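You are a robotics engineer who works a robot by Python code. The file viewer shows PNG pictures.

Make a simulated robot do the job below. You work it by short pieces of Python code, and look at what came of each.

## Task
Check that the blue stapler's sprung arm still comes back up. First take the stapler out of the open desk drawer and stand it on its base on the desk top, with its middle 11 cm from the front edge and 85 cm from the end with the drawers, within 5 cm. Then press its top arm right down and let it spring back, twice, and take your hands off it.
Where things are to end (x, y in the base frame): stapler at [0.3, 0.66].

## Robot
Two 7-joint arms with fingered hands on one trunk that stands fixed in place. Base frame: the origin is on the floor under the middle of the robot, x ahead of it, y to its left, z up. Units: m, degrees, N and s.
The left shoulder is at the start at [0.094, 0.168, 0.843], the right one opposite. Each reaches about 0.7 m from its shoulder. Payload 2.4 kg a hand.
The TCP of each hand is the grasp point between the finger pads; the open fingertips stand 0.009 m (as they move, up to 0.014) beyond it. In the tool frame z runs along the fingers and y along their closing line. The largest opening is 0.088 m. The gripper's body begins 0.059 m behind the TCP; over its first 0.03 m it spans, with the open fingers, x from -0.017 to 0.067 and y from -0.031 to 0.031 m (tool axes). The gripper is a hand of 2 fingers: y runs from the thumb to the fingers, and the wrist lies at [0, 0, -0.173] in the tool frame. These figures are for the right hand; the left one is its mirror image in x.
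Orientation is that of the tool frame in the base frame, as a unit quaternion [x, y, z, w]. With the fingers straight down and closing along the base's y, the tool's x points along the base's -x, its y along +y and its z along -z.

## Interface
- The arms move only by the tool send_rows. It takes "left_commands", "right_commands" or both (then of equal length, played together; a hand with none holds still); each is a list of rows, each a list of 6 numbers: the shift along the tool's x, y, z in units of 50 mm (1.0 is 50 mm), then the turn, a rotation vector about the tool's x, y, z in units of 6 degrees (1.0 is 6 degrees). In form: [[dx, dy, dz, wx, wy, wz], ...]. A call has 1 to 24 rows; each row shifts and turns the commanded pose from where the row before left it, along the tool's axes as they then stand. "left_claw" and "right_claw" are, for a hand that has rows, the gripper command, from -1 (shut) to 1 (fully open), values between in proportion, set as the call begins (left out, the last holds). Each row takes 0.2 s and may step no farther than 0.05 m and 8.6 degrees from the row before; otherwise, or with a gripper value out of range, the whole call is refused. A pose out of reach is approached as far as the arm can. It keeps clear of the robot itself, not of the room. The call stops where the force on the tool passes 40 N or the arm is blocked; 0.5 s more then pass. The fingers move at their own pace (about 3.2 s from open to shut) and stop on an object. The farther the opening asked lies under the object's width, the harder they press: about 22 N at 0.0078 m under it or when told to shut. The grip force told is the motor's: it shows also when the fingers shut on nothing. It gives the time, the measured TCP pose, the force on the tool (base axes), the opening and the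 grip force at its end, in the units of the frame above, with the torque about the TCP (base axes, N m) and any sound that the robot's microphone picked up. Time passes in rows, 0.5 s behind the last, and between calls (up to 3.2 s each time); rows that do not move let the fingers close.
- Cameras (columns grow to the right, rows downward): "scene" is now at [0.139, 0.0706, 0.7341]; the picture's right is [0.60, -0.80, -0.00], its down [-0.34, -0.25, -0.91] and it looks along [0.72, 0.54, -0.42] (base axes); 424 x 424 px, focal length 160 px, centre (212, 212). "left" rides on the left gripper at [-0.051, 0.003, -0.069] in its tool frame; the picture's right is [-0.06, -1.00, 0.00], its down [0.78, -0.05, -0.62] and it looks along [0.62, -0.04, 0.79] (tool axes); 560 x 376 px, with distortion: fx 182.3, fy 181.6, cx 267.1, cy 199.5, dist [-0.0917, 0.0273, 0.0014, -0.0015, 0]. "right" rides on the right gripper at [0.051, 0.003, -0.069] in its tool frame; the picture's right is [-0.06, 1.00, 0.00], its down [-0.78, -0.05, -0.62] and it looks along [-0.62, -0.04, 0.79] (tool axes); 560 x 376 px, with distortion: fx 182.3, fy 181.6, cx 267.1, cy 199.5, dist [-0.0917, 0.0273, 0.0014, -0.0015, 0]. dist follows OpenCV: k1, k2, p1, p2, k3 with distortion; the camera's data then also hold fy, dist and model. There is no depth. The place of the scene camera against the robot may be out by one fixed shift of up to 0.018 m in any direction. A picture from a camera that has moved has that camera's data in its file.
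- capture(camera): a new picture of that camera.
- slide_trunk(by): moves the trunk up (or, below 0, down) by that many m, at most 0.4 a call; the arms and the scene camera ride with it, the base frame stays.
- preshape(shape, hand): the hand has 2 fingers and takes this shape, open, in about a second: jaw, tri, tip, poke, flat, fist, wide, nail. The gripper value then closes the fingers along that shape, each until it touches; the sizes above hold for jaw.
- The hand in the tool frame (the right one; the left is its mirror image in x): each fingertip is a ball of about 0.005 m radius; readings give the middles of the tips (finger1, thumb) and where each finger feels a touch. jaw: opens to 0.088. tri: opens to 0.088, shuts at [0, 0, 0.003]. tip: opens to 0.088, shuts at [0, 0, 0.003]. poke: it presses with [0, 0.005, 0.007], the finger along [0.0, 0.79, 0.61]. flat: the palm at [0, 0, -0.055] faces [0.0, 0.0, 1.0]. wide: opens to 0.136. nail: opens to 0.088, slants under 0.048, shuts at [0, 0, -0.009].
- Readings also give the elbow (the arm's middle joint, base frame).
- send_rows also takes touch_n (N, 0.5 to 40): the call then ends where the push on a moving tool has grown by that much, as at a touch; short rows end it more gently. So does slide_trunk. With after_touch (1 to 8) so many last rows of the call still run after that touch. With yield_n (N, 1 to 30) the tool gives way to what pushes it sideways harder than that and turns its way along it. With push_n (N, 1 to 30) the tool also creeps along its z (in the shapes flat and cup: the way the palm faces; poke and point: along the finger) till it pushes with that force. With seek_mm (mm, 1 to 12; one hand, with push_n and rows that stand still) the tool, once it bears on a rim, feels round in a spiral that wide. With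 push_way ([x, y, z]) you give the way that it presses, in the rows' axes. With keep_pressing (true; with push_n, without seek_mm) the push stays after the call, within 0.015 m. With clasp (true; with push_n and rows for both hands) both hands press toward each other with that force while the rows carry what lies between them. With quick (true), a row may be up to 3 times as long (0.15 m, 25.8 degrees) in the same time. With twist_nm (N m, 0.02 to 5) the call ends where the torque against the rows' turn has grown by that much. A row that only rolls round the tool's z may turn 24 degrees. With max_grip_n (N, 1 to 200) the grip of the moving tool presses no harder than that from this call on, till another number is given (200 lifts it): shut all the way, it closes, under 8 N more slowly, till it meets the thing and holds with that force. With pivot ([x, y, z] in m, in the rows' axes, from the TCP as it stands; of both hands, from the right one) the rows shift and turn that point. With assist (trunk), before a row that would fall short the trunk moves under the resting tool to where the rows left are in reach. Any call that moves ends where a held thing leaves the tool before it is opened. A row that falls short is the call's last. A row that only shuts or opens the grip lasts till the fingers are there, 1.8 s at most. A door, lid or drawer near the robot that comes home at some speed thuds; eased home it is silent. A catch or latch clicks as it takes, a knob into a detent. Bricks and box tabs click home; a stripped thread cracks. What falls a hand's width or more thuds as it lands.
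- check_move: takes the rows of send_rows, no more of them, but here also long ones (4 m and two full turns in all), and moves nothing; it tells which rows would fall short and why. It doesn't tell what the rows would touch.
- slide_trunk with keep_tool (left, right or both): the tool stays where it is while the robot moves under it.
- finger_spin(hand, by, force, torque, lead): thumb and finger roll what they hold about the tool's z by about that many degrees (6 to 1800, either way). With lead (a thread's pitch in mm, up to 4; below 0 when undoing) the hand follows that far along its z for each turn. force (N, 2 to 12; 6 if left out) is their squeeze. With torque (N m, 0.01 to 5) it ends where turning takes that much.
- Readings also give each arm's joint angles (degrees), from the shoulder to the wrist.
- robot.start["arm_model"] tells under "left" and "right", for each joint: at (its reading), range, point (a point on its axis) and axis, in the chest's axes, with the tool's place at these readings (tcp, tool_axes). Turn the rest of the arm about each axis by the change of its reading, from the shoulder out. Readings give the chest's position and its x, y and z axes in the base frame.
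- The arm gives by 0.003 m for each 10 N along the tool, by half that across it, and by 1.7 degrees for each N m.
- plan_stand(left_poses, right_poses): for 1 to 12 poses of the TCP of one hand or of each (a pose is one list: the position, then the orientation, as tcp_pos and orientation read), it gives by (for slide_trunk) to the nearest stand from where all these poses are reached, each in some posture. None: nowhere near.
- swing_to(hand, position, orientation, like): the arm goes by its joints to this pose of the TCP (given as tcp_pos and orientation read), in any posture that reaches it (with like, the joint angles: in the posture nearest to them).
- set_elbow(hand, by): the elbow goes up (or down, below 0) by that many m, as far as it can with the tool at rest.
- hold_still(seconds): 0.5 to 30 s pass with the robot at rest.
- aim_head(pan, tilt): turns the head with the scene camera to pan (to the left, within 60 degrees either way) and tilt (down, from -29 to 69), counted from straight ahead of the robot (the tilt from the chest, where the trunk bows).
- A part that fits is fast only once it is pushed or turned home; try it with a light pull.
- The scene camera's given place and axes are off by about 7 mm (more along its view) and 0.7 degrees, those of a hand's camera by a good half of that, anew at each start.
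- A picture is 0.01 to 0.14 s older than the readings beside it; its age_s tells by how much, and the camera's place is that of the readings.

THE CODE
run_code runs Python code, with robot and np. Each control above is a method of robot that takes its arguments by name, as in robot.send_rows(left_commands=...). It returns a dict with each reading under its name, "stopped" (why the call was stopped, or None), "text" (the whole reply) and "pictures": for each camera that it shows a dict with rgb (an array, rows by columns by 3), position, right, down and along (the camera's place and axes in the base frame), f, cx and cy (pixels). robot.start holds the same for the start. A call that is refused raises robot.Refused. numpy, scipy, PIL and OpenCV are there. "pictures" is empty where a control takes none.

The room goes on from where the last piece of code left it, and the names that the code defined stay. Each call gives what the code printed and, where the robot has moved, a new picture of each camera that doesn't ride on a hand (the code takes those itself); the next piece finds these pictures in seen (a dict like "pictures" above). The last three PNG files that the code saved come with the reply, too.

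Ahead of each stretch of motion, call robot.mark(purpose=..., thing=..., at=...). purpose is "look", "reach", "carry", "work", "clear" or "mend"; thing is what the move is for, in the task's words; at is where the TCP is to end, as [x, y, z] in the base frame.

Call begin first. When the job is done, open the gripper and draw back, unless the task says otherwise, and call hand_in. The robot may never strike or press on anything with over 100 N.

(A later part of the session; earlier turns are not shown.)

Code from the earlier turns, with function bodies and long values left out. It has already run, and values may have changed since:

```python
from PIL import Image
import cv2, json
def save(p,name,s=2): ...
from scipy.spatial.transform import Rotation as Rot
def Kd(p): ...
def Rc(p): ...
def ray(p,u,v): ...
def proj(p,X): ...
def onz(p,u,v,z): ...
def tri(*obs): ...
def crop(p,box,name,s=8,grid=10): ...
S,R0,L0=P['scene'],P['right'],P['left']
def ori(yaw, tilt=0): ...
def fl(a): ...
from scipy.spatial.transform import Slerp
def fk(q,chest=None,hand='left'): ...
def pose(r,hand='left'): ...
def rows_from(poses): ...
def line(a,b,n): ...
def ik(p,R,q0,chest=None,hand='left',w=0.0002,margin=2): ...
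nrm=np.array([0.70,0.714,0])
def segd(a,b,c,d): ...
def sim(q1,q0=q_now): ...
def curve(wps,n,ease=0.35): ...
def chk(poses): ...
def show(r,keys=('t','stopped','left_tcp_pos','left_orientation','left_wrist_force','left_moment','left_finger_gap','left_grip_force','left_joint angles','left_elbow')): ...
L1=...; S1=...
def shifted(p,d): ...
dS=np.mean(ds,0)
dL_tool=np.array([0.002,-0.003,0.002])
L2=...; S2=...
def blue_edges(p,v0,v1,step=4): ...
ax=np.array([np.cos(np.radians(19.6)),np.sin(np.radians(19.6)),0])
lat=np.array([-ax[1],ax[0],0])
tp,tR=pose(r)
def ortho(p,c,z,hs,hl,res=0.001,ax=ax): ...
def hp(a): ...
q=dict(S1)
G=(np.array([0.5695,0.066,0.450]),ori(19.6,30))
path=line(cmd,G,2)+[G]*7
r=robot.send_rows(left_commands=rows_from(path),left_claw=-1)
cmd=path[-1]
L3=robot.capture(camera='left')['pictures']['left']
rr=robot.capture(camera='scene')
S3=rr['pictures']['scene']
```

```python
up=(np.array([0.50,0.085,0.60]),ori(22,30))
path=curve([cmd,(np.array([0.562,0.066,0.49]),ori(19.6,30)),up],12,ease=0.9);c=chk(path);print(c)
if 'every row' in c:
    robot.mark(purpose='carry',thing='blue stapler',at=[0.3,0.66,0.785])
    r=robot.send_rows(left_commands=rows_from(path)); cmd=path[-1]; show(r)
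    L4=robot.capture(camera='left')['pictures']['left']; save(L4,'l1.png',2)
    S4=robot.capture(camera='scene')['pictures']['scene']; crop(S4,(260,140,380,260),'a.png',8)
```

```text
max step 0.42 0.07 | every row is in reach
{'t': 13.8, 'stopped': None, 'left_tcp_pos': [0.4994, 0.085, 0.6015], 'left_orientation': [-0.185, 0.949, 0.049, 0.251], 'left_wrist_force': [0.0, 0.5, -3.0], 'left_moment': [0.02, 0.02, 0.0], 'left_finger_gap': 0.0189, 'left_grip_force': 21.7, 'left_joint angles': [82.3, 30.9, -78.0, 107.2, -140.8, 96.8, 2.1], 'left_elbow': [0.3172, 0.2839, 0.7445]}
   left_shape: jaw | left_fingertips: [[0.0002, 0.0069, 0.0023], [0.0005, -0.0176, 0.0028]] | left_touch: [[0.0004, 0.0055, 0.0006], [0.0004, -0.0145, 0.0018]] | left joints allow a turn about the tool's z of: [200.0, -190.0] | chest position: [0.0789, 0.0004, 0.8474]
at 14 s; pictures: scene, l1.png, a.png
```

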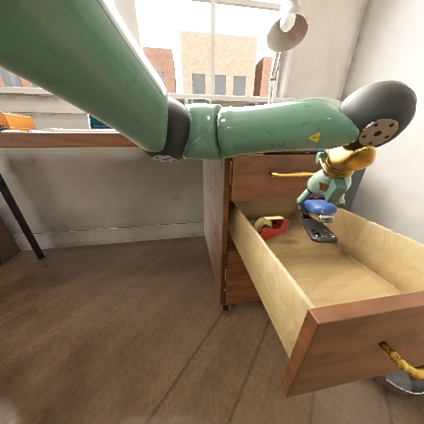

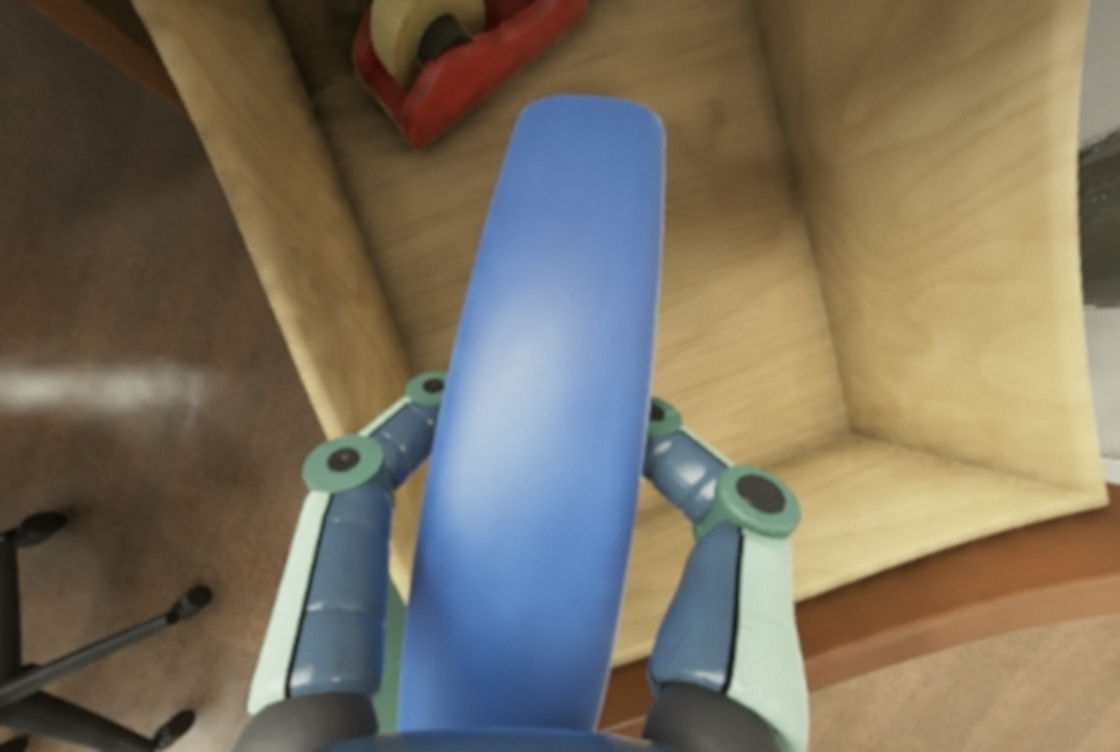

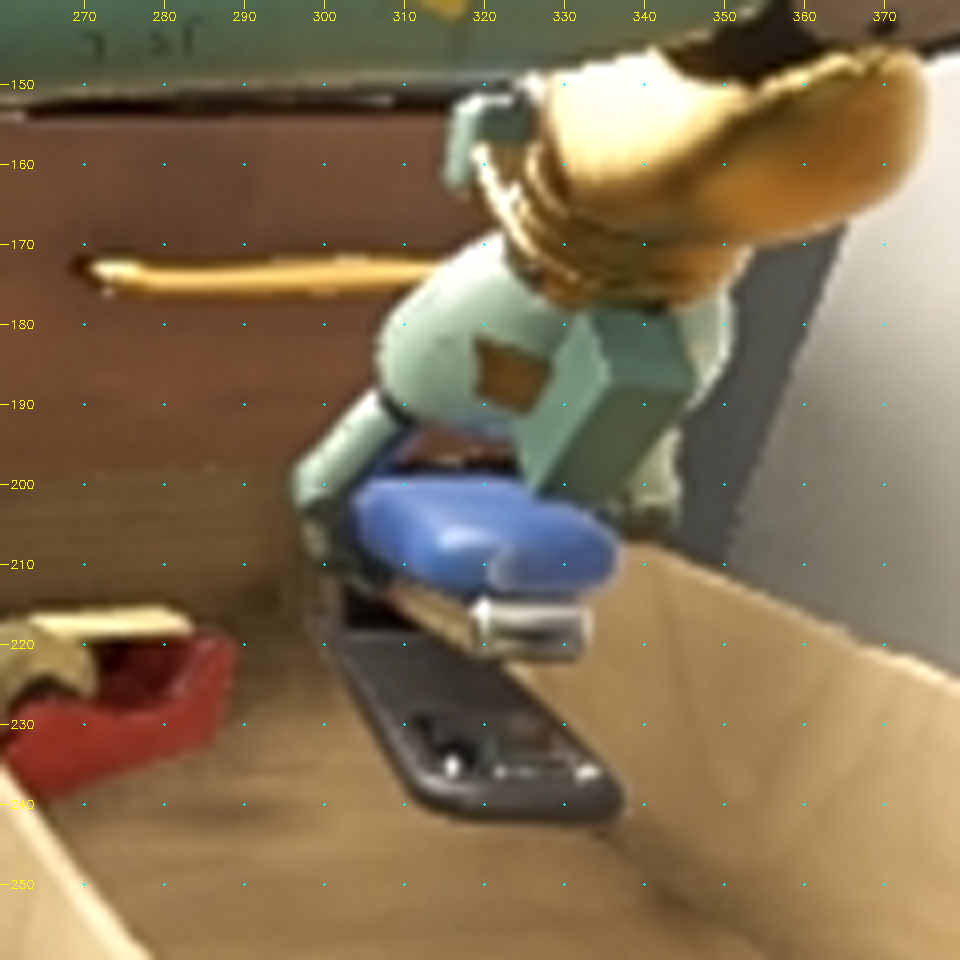

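```python
robot.mark(purpose='carry',thing='blue stapler',at=[0.3,0.66,0.785])
r=robot.slide_trunk(by=0.24); show(r); print(r['chest axes'],r['right_tcp_pos'])
cmd=pose(r)
L5=robot.capture(camera='left')['pictures']['left']; save(L5,'l1.png',2)
S5=robot.capture(camera='scene')['pictures']['scene']; save(S5,'s1.png',3)
R5=robot.capture(camera='right')['pictures']['right']; save(R5,'r1.png',2)
print(S5['position'],proj(S5,[0.3,0.66,0.74])*3,proj(R5,[0.3,0.66,0.74])*2)
```

```text
{'t': 17.4, 'stopped': None, 'left_tcp_pos': [0.5005, 0.0842, 0.8421], 'left_orientation': [-0.185, 0.948, 0.047, 0.254], 'left_wrist_force': [-0.3, 0.0, -2.5], 'left_moment': [0.02, 0.02, -0.01], 'left_finger_gap': 0.0191, 'left_grip_force': 22.4, 'left_joint angles': [75.4, 26.9, -81.3, 93.1, -138.5, 88.1, -2.7], 'left_elbow': [0.2855, 0.265, 1.0013]}
   left_shape: jaw | left_fingertips: [[-0.0008, 0.0062, 0.0004], [0.0005, -0.0176, 0.0028]] | left_touch: [[0.0005, 0.0046, 0.0007], [0.0, -0.0152, 0.0019]] | chest position: [0.0304, 0.0003, 1.0883]
[[0.9941, -0.0001, -0.1088], [0.0, 1.0, -0.0006], [0.1088, 0.0006, 0.9941]] [0.3544, 0.041, 1.1767]
[0.1294 0.0702 0.9709] [[309.0324 637.2231]] [[1156.0954   55.9361]]
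at 17 s; pictures: scene, l1.png, s1.png, r1.png
```

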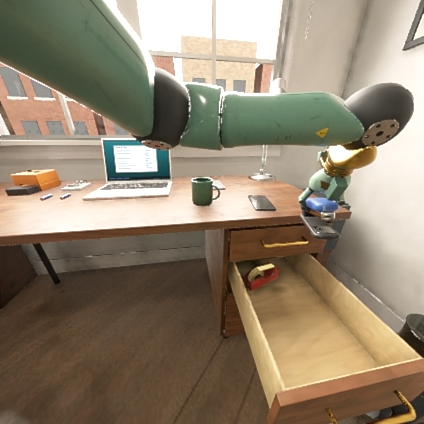

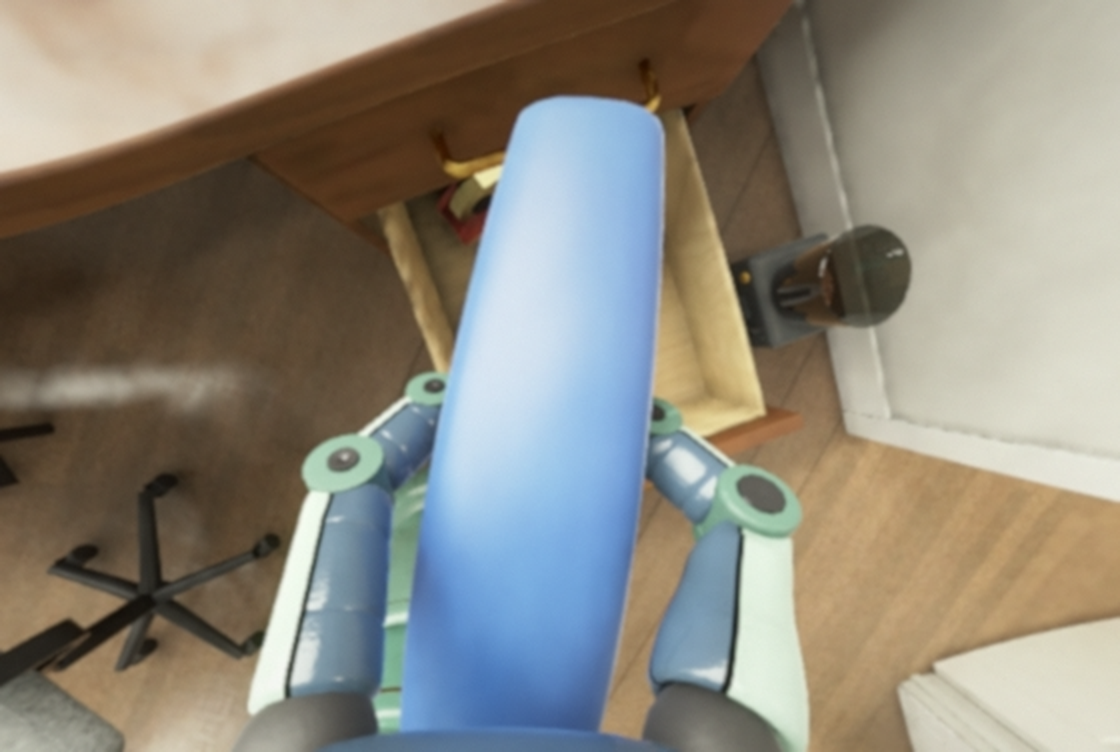

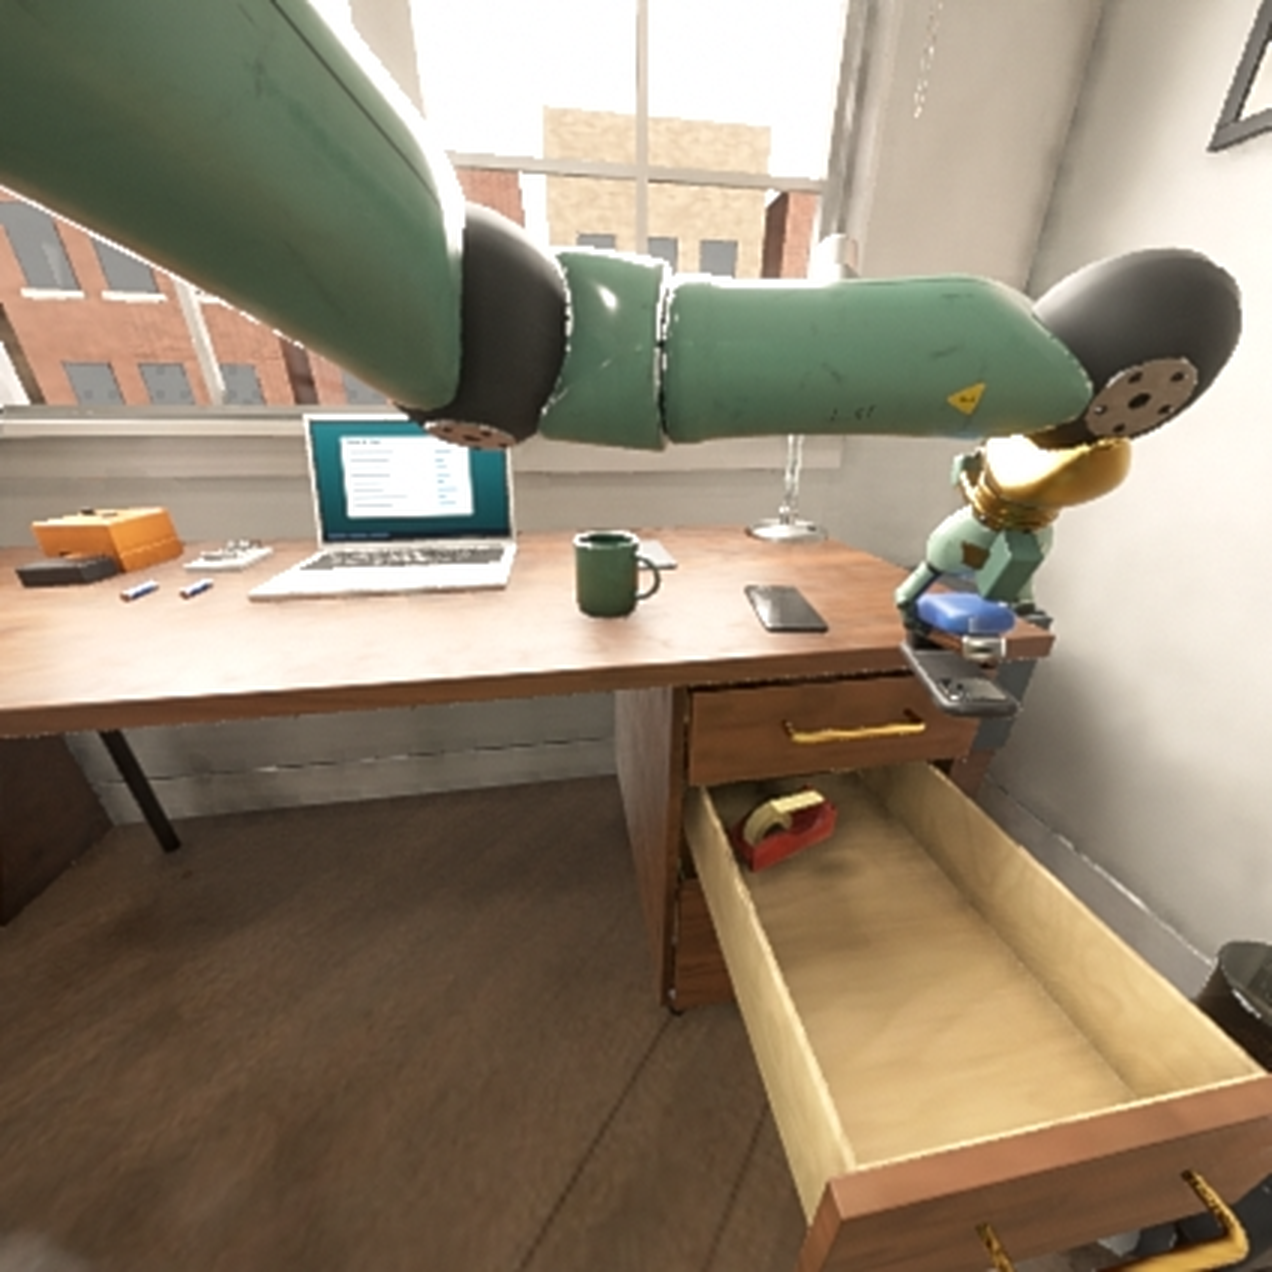

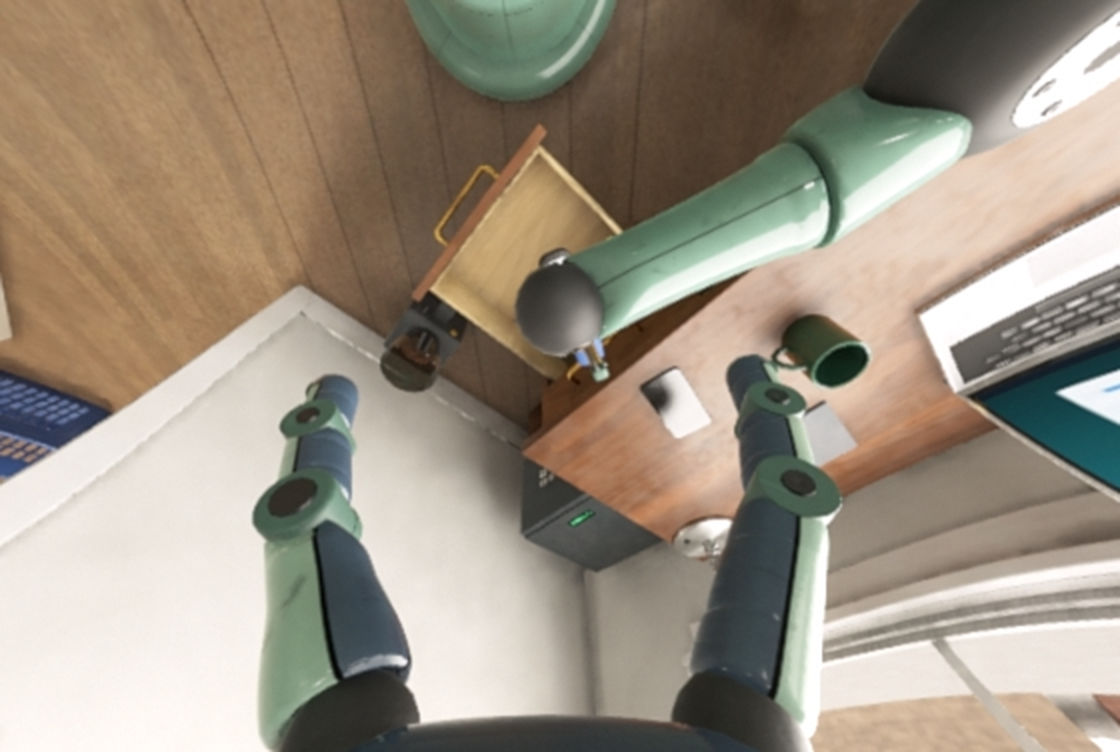

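```python
print('laptop front',onz(S5,250/3,599/3,0.737),onz(S5,508/3,586/3,0.737),tri((S5,508/3,584/3),(R5,919/2,313/2)))
print('mug',onz(S5,607/3,608/3,0.737),'corner',tri((S5,1054/3,637/3),(R5,524/2,453/2),(S,1147/3,406/3)))
print('edge',[round(float(nrm@onz(S5,u/3,v/3,0.737)),3) for u,v in((5,712),(400,684),(880,649))])
q=dict(S4);q['rgb']=(255*(S4['rgb']/255.)**0.6).astype(np.uint8);crop(q,(290,185,350,248),'b.png',16,5)
q=dict(S5);q['rgb']=(255*(S5['rgb']/255.)**0.7).astype(np.uint8);crop(q,(290,185,350,248),'c.png',16,5)
chest=(np.array(r['chest position']),np.array(r['chest axes']).T)
for y in (30,45,60):
  for t in (30,35):
    T=(np.array([0.297,0.662,0.785]),ori(y,t));A=(T[0]+[0,0,0.03],T[1])
    wr=T[0]-T[1].apply([0,0,0.173]);sh=chest[0]+chest[1]@[0.0167,0.1666,0]
    print(y,t,round(np.linalg.norm(wr-sh),3),chk(curve([cmd,(np.array([0.38,0.42,0.85]),ori((22+y)/2,t)),A],20,0.9)+[T]))
```

```text
laptop front [0.3067 0.8681 0.737 ] [0.5539 0.6254 0.737 ] (array([0.5621, 0.6376, 0.7359]), [0.0013, 0.0013])
mug [0.574  0.4522 0.737 ] corner (array([ 0.836 , -0.0133,  0.7338]), [0.0062, 0.0035, 0.0035])
edge [0.566, 0.563, 0.56]
30 30 0.508 max step 0.92 0.11 | every row is in reach
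30 35 0.501 max step 0.92 0.14 | every row is in reach
45 30 0.497 max step 0.92 0.33 | every row is in reach
45 35 0.488 max step 0.92 0.33 | every row is in reach
60 30 0.492 max step 0.92 0.55 | every row is in reach
60 35 0.483 max step 0.92 0.55 | every row is in reach
at 17 s; pictures: scene, b.png, c.png
```

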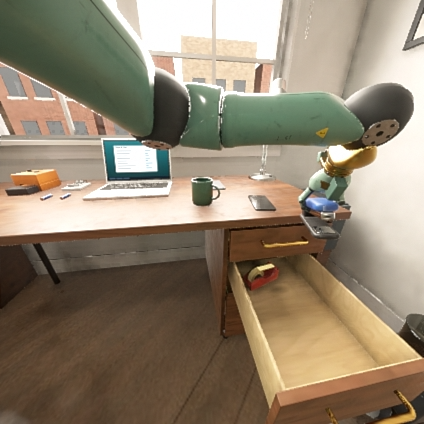

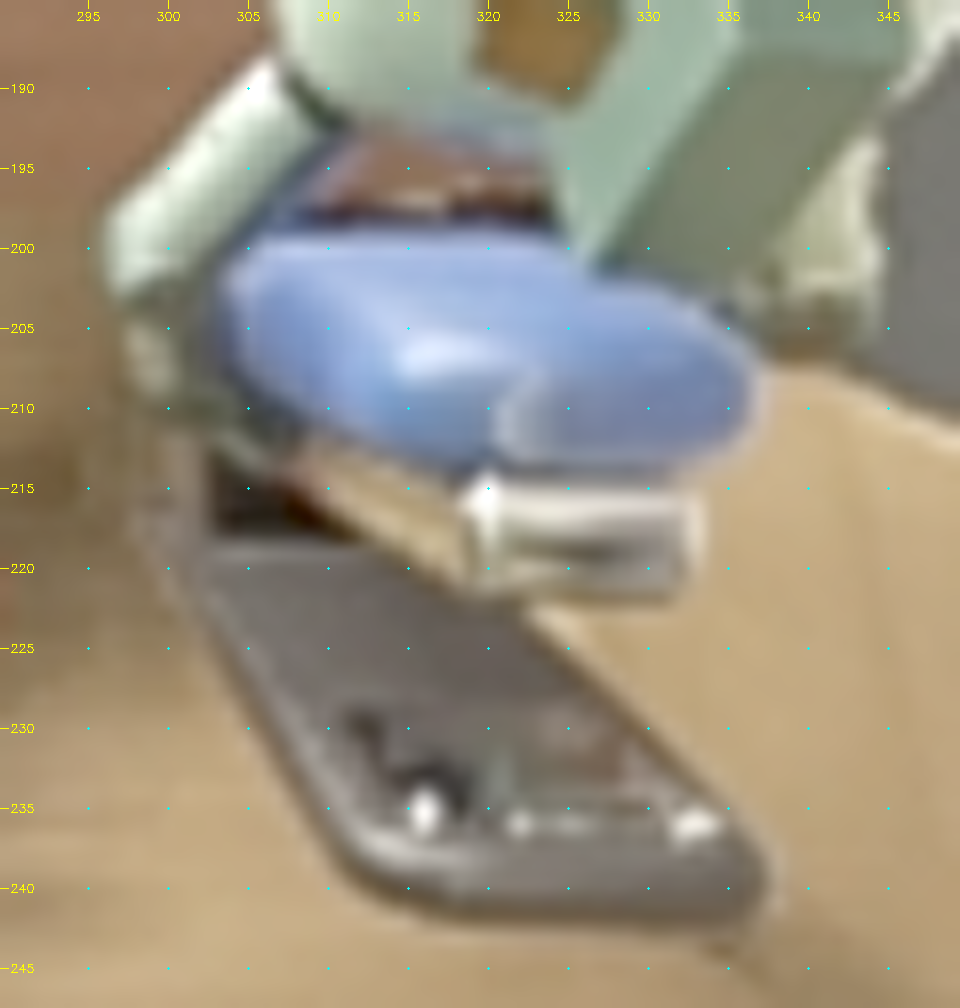

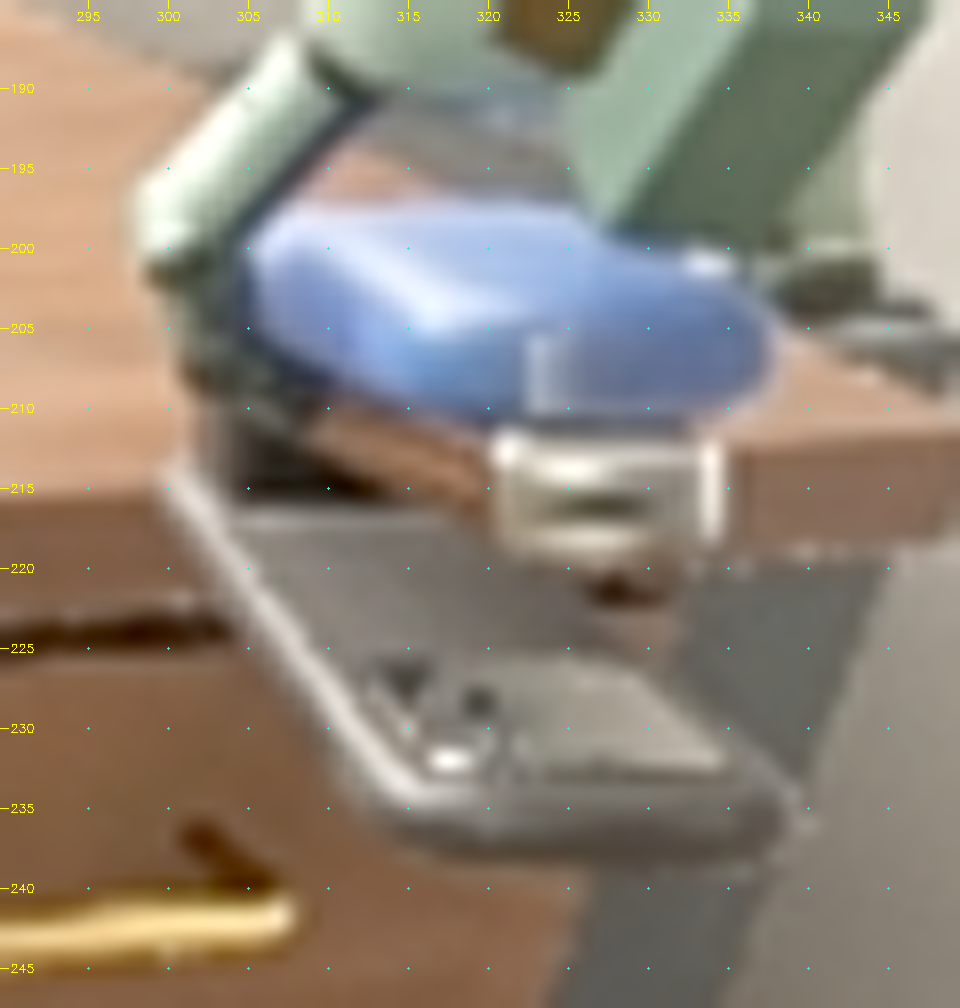

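```python
def rel(Sx,t0,yaw,u,v,s):
    a=np.array([np.cos(np.radians(yaw)),np.sin(np.radians(yaw)),0]);l=np.array([-a[1],a[0],0])
    o,rr=ray(shifted(Sx,dS),u,v);X=o+rr*((t0+a*s-o)@a)/(rr@a);return np.array([s,(X-t0)@l,X[2]-t0[2]])
t0=np.array([0.5688,0.0648,0.4503])
print('standing',[rel(S1,t0,19.6,*a) for a in((306,291,-0.07),(318,293,-0.07),(294.5,251.5,0.06),(311,280,-0.068),(319.5,281.3,-0.068))])
t0=np.array([0.4994,0.085,0.6015])
print('S4',[rel(S4,t0,20,*a) for a in((316.5,241.7,-0.07),(335,242,-0.07),(299,215.5,0.06),(319.5,221.7,-0.068),(332,222.3,-0.068))])
t0=np.array([0.5005,0.0842,0.8421])
print('S5',[rel(S5,t0,20,*a) for a in((318,238.2,-0.07),(336,238.7,-0.07),(301,213,0.06),(321,219,-0.068),(333,219.5,-0.068))])
for p,z in((L2,0.458),(L5,0.8421+0.01)):
    e=blue_edges(p,70,330);M=np.array([(onz(p,a,v,z)+onz(p,b,v,z))/2 for v,a,b in e]);k=np.polyfit(M[:,0],M[:,1],1);print(np.degrees(np.arctan(k[0])),M.mean(0))
```

```text
standing [array([-0.07  ,  0.005 , -0.0555]), array([-0.07  , -0.0205, -0.053 ]), array([ 0.06  ,  0.017 , -0.0373]), array([-0.068 ,  0.002 , -0.0192]), array([-0.068 , -0.0154, -0.0177])]
S4 [array([-0.07  , -0.0022, -0.0274]), array([-0.07  , -0.0284, -0.0226]), array([ 0.06  ,  0.0017, -0.0393]), array([-0.068 ,  0.0021,  0.0102]), array([-0.068 , -0.0153,  0.0118])]
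S5 [array([-0.07  , -0.0019, -0.0291]), array([-0.07  , -0.0283, -0.025 ]), array([ 0.06  ,  0.001 , -0.0393]), array([-0.068 ,  0.0022,  0.0077]), array([-0.068 , -0.015 ,  0.0093])]
18.692066934872432 [0.5679 0.0669 0.458 ]
6.935713658135936 [0.4957 0.087  0.8521]
at 17 s; pictures: none, as the robot has not moved
```

```python
def ori3(yaw,tilt,roll): return Rot.from_euler('z',yaw,degrees=True)*Rot.from_euler('x',roll,degrees=True)*ori(0,tilt)
A=(np.array([0.297,0.662,0.805]),ori3(48,39,5))
path=curve([cmd,(np.array([0.385,0.41,0.845]),ori3(36,35,3)),A],24,0.8);c=chk(path);print(c)
if 'every row' in c:
    robot.mark(purpose='carry',thing='blue stapler',at=[0.297,0.662,0.78])
    r=robot.send_rows(left_commands=rows_from(path)); cmd=path[-1]; show(r)
    L6=robot.capture(camera='left')['pictures']['left']; save(L6,'l1.png',2)
    S6=robot.capture(camera='scene')['pictures']['scene']; crop(S6,(55,145,145,235),'a.png',11)
```

```text
max step 0.74 0.28 | every row is in reach
{'t': 23.2, 'stopped': None, 'left_tcp_pos': [0.2946, 0.6605, 0.806], 'left_orientation': [-0.368, 0.866, 0.174, 0.288], 'left_wrist_force': [0.0, 0.3, -1.8], 'left_moment': [0.01, 0.05, 0.02], 'left_finger_gap': 0.0191, 'left_grip_force': 21.8, 'left_joint angles': [51.5, 92.3, -84.2, 67.5, -111.2, 23.4, -41.8], 'left_elbow': [0.0617, 0.439, 1.0786]}
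   left_shape: jaw | left_fingertips: [[0.0, 0.0043, 0.001], [0.0001, -0.0194, 0.002]] | left_touch: [[0.0006, 0.0046, 0.0], [-0.0002, -0.0165, 0.0034]] | left joints allow a turn about the tool's z of: [130.0, -210.0] | chest position: [0.0302, 0.0035, 1.0888]
at 23 s; pictures: scene, l1.png, a.png
```

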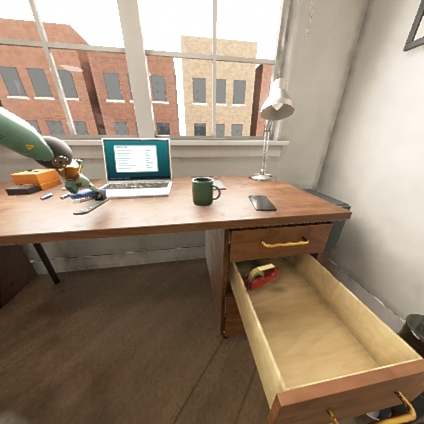

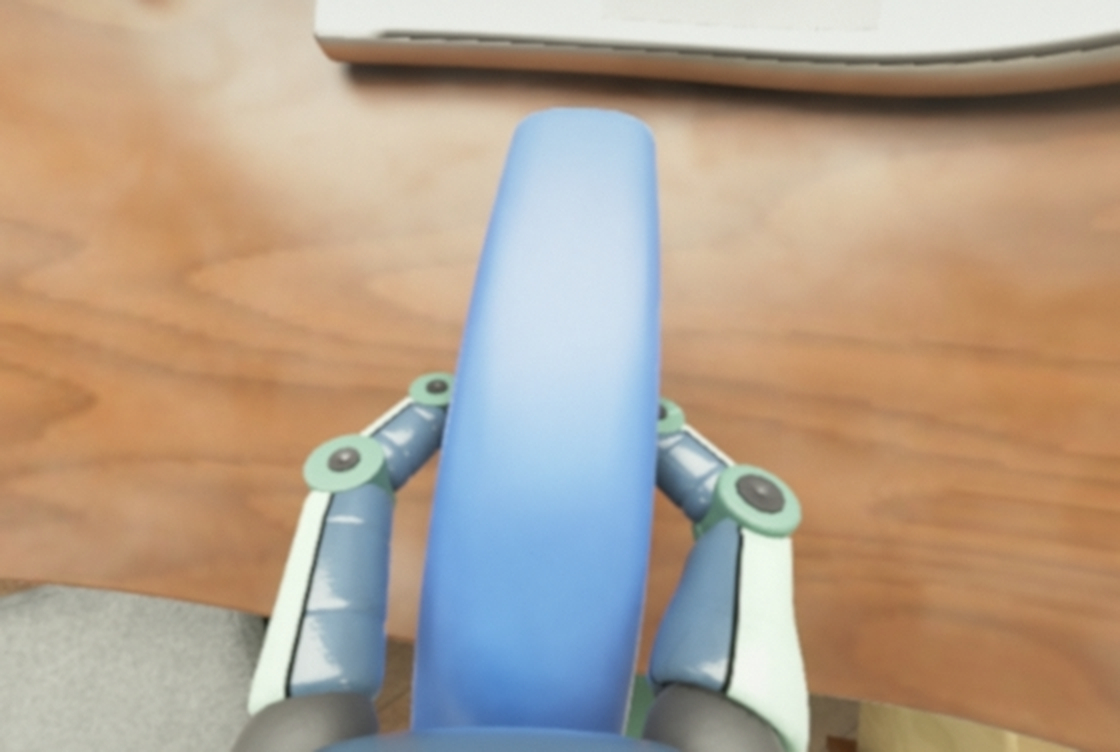

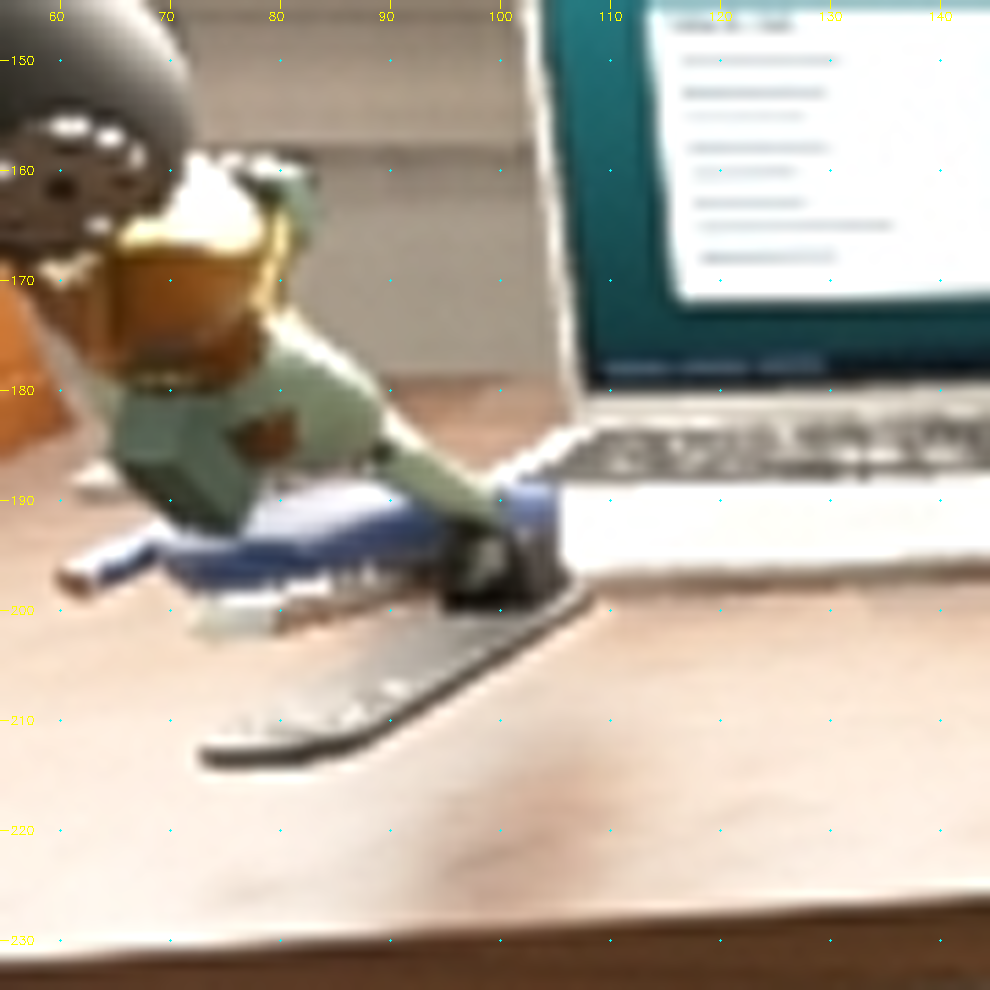

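```python
T=(np.array([0.297,0.664,0.762]),ori3(48,40,4))
path=line(cmd,T,12);c=chk(path);print(c)
if 'every row' in c:
    robot.mark(purpose='carry',thing='blue stapler',at=[0.297,0.664,0.775])
    r=robot.send_rows(left_commands=rows_from(path),touch_n=4); show(r); cmd=pose(r)
    L7=robot.capture(camera='left')['pictures']['left']; save(L7,'l1.png',2)
    S7=robot.capture(camera='scene')['pictures']['scene']; crop(S7,(55,145,145,235),'a.png',11)
```

```text
max step 0.07 0.02 | every row is in reach
{'t': 25.8, 'stopped': "stopped in row 10 (left hand): the force on the tool changed by as much as was asked; the commanded pose now lies on the row's line, as far along as the tool got", 'left_tcp_pos': [0.2941, 0.6625, 0.7781], 'left_orientation': [-0.37, 0.863, 0.172, 0.297], 'left_wrist_force': [-0.4, -0.9, 0.1], 'left_moment': [0.06, -0.02, 0.0], 'left_finger_gap': 0.02, 'left_grip_force': 22.0, 'left_joint angles': [48.3, 87.9, -86.2, 61.9, -112.0, 17.7, -38.6], 'left_elbow': [0.0727, 0.4347, 1.0583]}
   left_shape: jaw | left_fingertips: [[0.0001, 0.0046, -0.0005], [0.0001, -0.0194, 0.002]] | left_touch: [[0.0009, 0.0036, 0.0006], [0.0003, -0.016, 0.0023]] | left joints allow a turn about the tool's z of: [130.0, -210.0] | chest position: [0.03, 0.0031, 1.0888] | stopped in row 10 (left hand): the force on the tool changed by as much as was asked; the commanded pose now lies on the row's line, as far along as the tool got
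at 26 s; pictures: scene, l1.png, a.png
```

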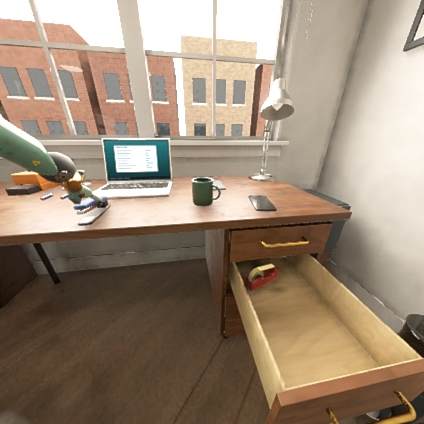

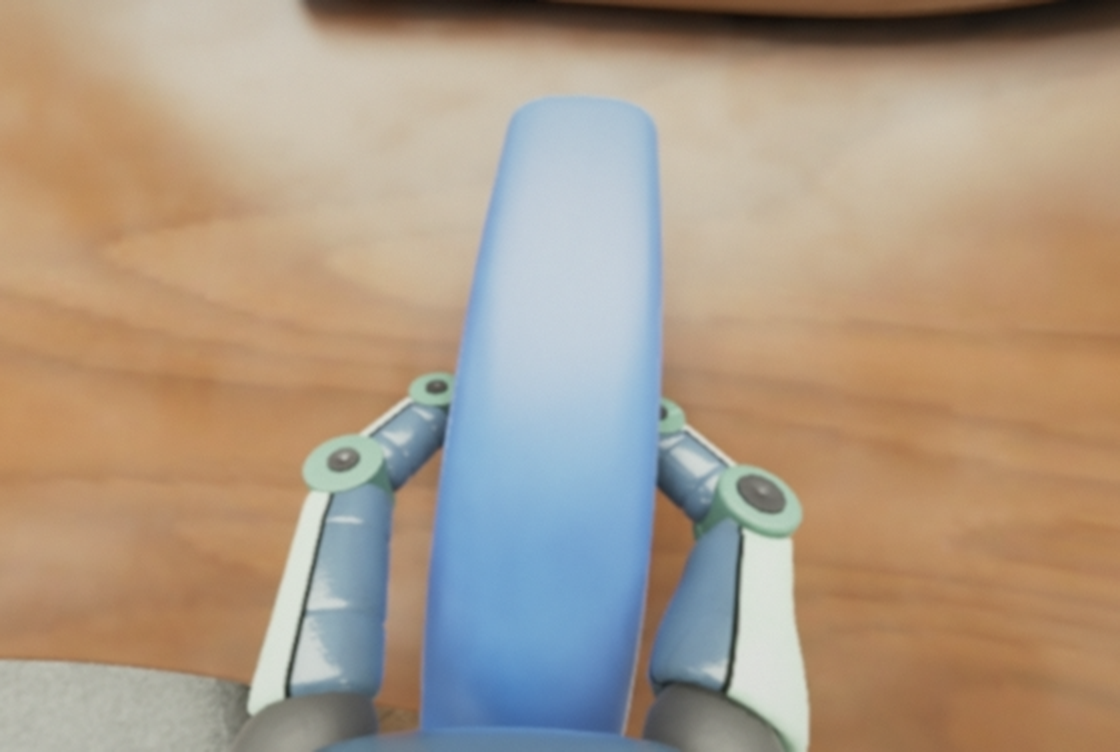

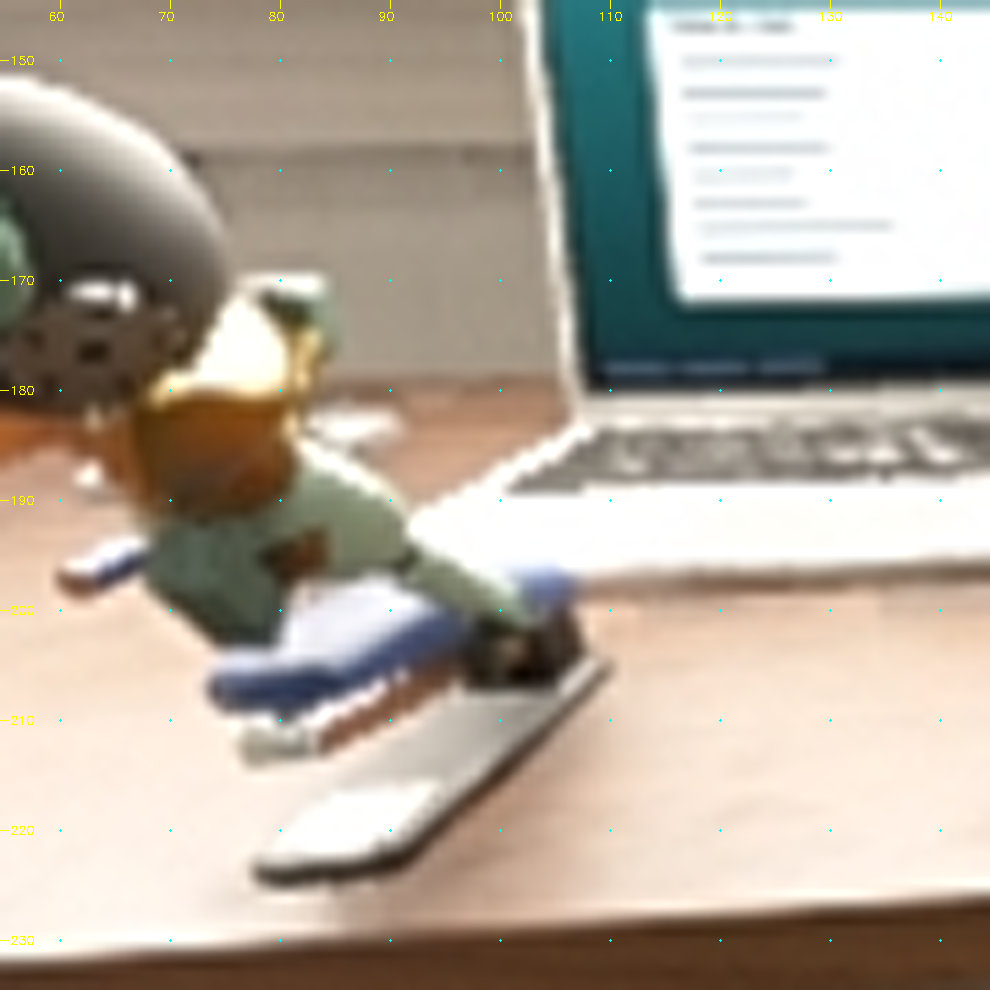

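```python
# commanded pose lies on the last line
fr=(0.805-0.777)/(0.805-0.762)
cmd=(A[0]+(T[0]-A[0])*fr,Slerp([0,1],Rot.concatenate([A[1],T[1]]))(fr))
H=(np.array([0.272,0.628,0.842]),ori3(46,12,0))
path=curve([cmd,(cmd[0]+[-0.004,-0.006,0.04],ori3(47,30,2)),H],9,0.7);c=chk(path+[(H[0]-[0,0,0.07],H[1])]);print(c)
if 'every row' in c:
    robot.mark(purpose='clear',thing='blue stapler',at=fl(H[0]))
    r=robot.send_rows(left_commands=[[0]*6],left_claw=0.45); show(r)
    if r['left_finger_gap']>0.055:
        r=robot.send_rows(left_commands=rows_from(path)); show(r); cmd=path[-1]
    L8=robot.capture(camera='left')['pictures']['left']; save(L8,'l1.png',2)
    S8=robot.capture(camera='scene')['pictures']['scene']; crop(S8,(55,145,145,235),'a.png',11)
```

```text
max step 1.40 0.72 | every row is in reach
{'t': 27.3, 'stopped': None, 'left_tcp_pos': [0.2951, 0.6629, 0.7768], 'left_orientation': [-0.371, 0.864, 0.172, 0.295], 'left_wrist_force': [-0.1, 0.4, 0.7], 'left_moment': [-0.02, -0.01, 0.02], 'left_finger_gap': 0.0648, 'left_grip_force': 0.0, 'left_joint angles': [48.2, 87.7, -86.3, 61.7, -111.7, 17.5, -38.8], 'left_elbow': [0.0743, 0.4366, 1.0602]}
   left_mean force: [0.08, -0.57, -0.08] | left_shape: jaw | left_fingertips: [[0.0003, 0.0372, 0.0034], [-0.0003, -0.0385, 0.0035]] | left joints allow a turn about the tool's z of: [130.0, -210.0] | chest position: [0.0301, 0.0032, 1.0888]
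{'t': 29.5, 'stopped': None, 'left_tcp_pos': [0.2691, 0.6256, 0.8394], 'left_orientation': [-0.39, 0.914, 0.043, 0.099], 'left_wrist_force': [0.2, -0.4, -0.1], 'left_moment': [-0.01, 0.01, -0.06], 'left_finger_gap': 0.0649, 'left_grip_force': 0.1, 'left_joint angles': [57.7, 93.1, -74.1, 60.1, -79.6, 59.6, -77.4], 'left_elbow': [0.0603, 0.438, 1.0868]}
   left_shape: jaw | left_fingertips: [[0.0003, 0.0372, 0.0034], [-0.0003, -0.0385, 0.0035]] | left joints allow a turn about the tool's z of: [90.0, -250.0] | chest position: [0.03, 0.0032, 1.0888]
at 29 s; pictures: scene, l1.png, a.png
```

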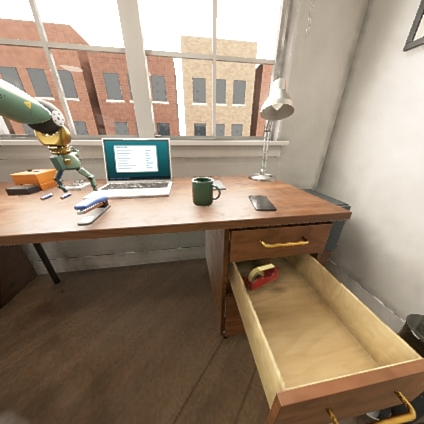

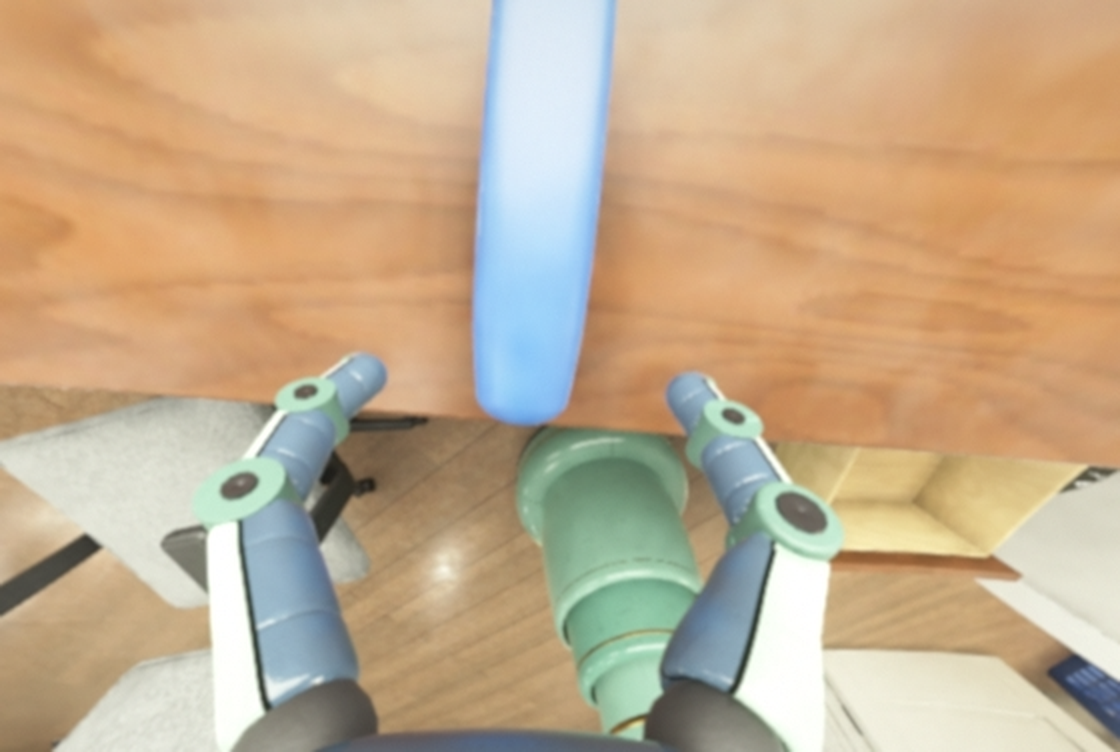

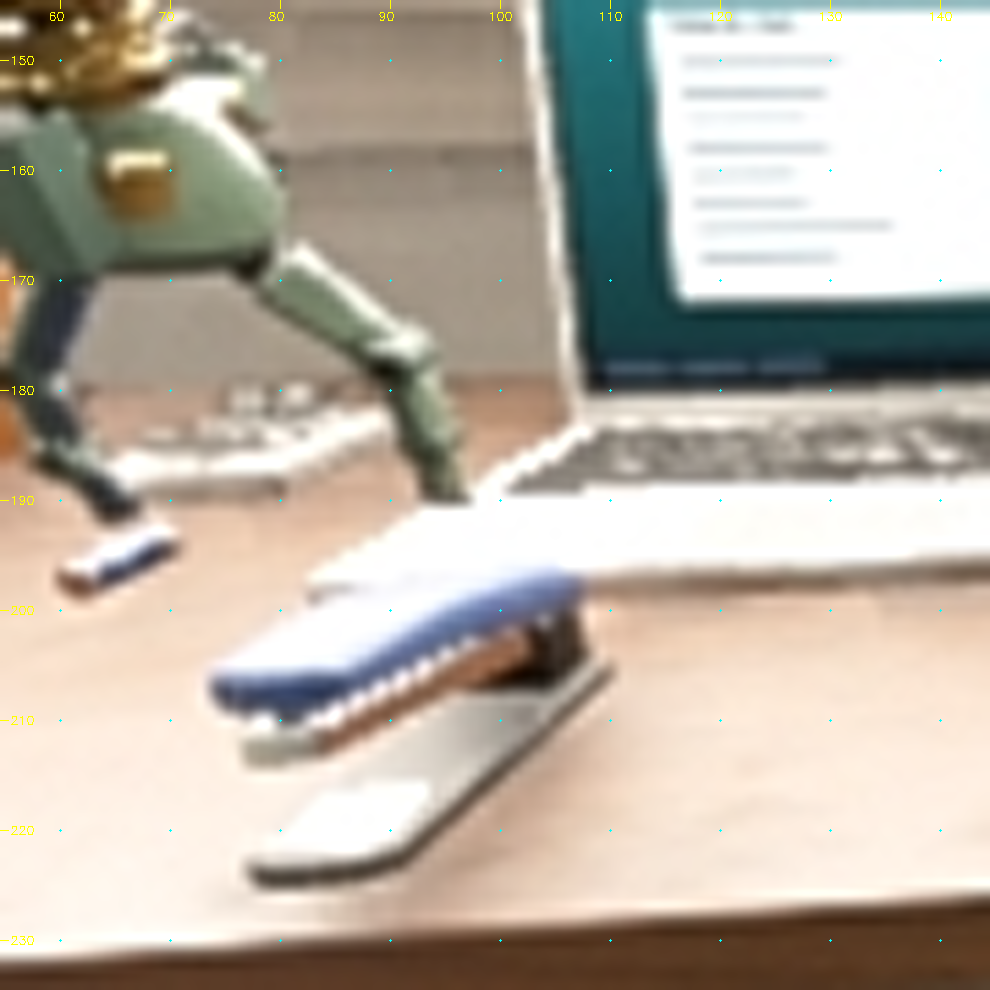

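```python
tp,tR=pose(r);cmd=(tp,tR)
L8c=shifted(L8,tR.apply(dL_tool))
ds=[]
for v,px in (([0,0.0372,0.0034],(65,190))),([0,-0.0385,0.0035],(95,189)):
    X=tp+tR.apply(v);o,rr=ray(S8,*px);ds.append((X-o)-rr*((X-o)@rr));print(proj(S8,X),proj(L8c,X)*2)
print(ds);dS2=np.mean(ds,0);S8c=shifted(S8,dS2)
F=tri((S8c,78.5,207.5),(L8c,523/2,425/2));print('front',F)
for z in (0.79,0.80):
    M=np.array([(onz(L8c,a/2,v/2,z)+onz(L8c,b/2,(v+7)/2,z))/2 for v,a,b in((380,475,576),(280,474,591),(150,481,606),(10,491,617))]);print(z,M,np.linalg.norm(onz(L8c,481/2,75,z)-onz(L8c,303,78.5,z)))
    d=M[-1]-M[0];print('yaw',np.degrees(np.arctan2(d[1],d[0])))
print('desk edge',[round(float(nrm@onz(L8c,u/2,v/2,0.74)),3) for u,v in((5,386),(450,416),(1110,465))])
print('rear',tri((S8c,105,197),(shifted(L7,Rot.from_quat([-0.37, 0.863, 0.172, 0.297]).apply(dL_tool)),585/2,97/2)))
```

```text
[[ 73.0193 189.24  ]] [[368.3614 373.7155]]
[[102.0059 188.061 ]] [[677.2379 388.9487]]
[array([ 0.0168, -0.0031, -0.0014]), array([ 0.0163, -0.0048, -0.0003])]
front (array([0.2463, 0.5996, 0.7959]), [0.0004, 0.0004])
0.79 [[0.2564 0.6102 0.79  ]
 [0.2825 0.6368 0.79  ]
 [0.3102 0.6642 0.79  ]
 [0.3338 0.6879 0.79  ]] 0.03770850054882825
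yaw 45.10888681028556
0.8 [[0.2593 0.6135 0.8   ]
 [0.2833 0.6379 0.8   ]
 [0.3089 0.6632 0.8   ]
 [0.3306 0.6851 0.8   ]] 0.034737294073234205
yaw 45.10888681028558
desk edge [0.574, 0.571, 0.563]
rear (array([0.354 , 0.7116, 0.7725]), [0.002, 0.002])
at 29 s; pictures: none, as the robot has not moved
```

```python
P0=(np.array([0.2635,0.6175,0.821]),tR)
path=curve([cmd,P0],10,0.5)
robot.mark(purpose='reach',thing="blue stapler's top arm",at=fl(P0[0]))
r=robot.send_rows(left_commands=rows_from(path),left_claw=-1); show(r); cmd=path[-1]
L9=robot.capture(camera='left')['pictures']['left']; save(L9,'l1.png',2)
S9=robot.capture(camera='scene')['pictures']['scene']; crop(S9,(55,145,145,235),'a.png',11)
```

```text
{'t': 31.9, 'stopped': None, 'left_tcp_pos': [0.2638, 0.6186, 0.8211], 'left_orientation': [-0.39, 0.915, 0.043, 0.098], 'left_wrist_force': [0.7, 0.2, 0.4], 'left_moment': [0.07, 0.0, 0.02], 'left_finger_gap': 0.0061, 'left_grip_force': 0.0, 'left_joint angles': [55.2, 93.9, -76.8, 63.2, -77.9, 54.8, -75.6], 'left_elbow': [0.0543, 0.4383, 1.0852]}
   left_shape: jaw | left_fingertips: [[0.0, 0.0057, 0.0026], [-0.0009, -0.0108, 0.0031]] | left joints allow a turn about the tool's z of: [90.0, -240.0] | chest position: [0.03, 0.0032, 1.0888]
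at 32 s; pictures: scene, l1.png, a.png
```

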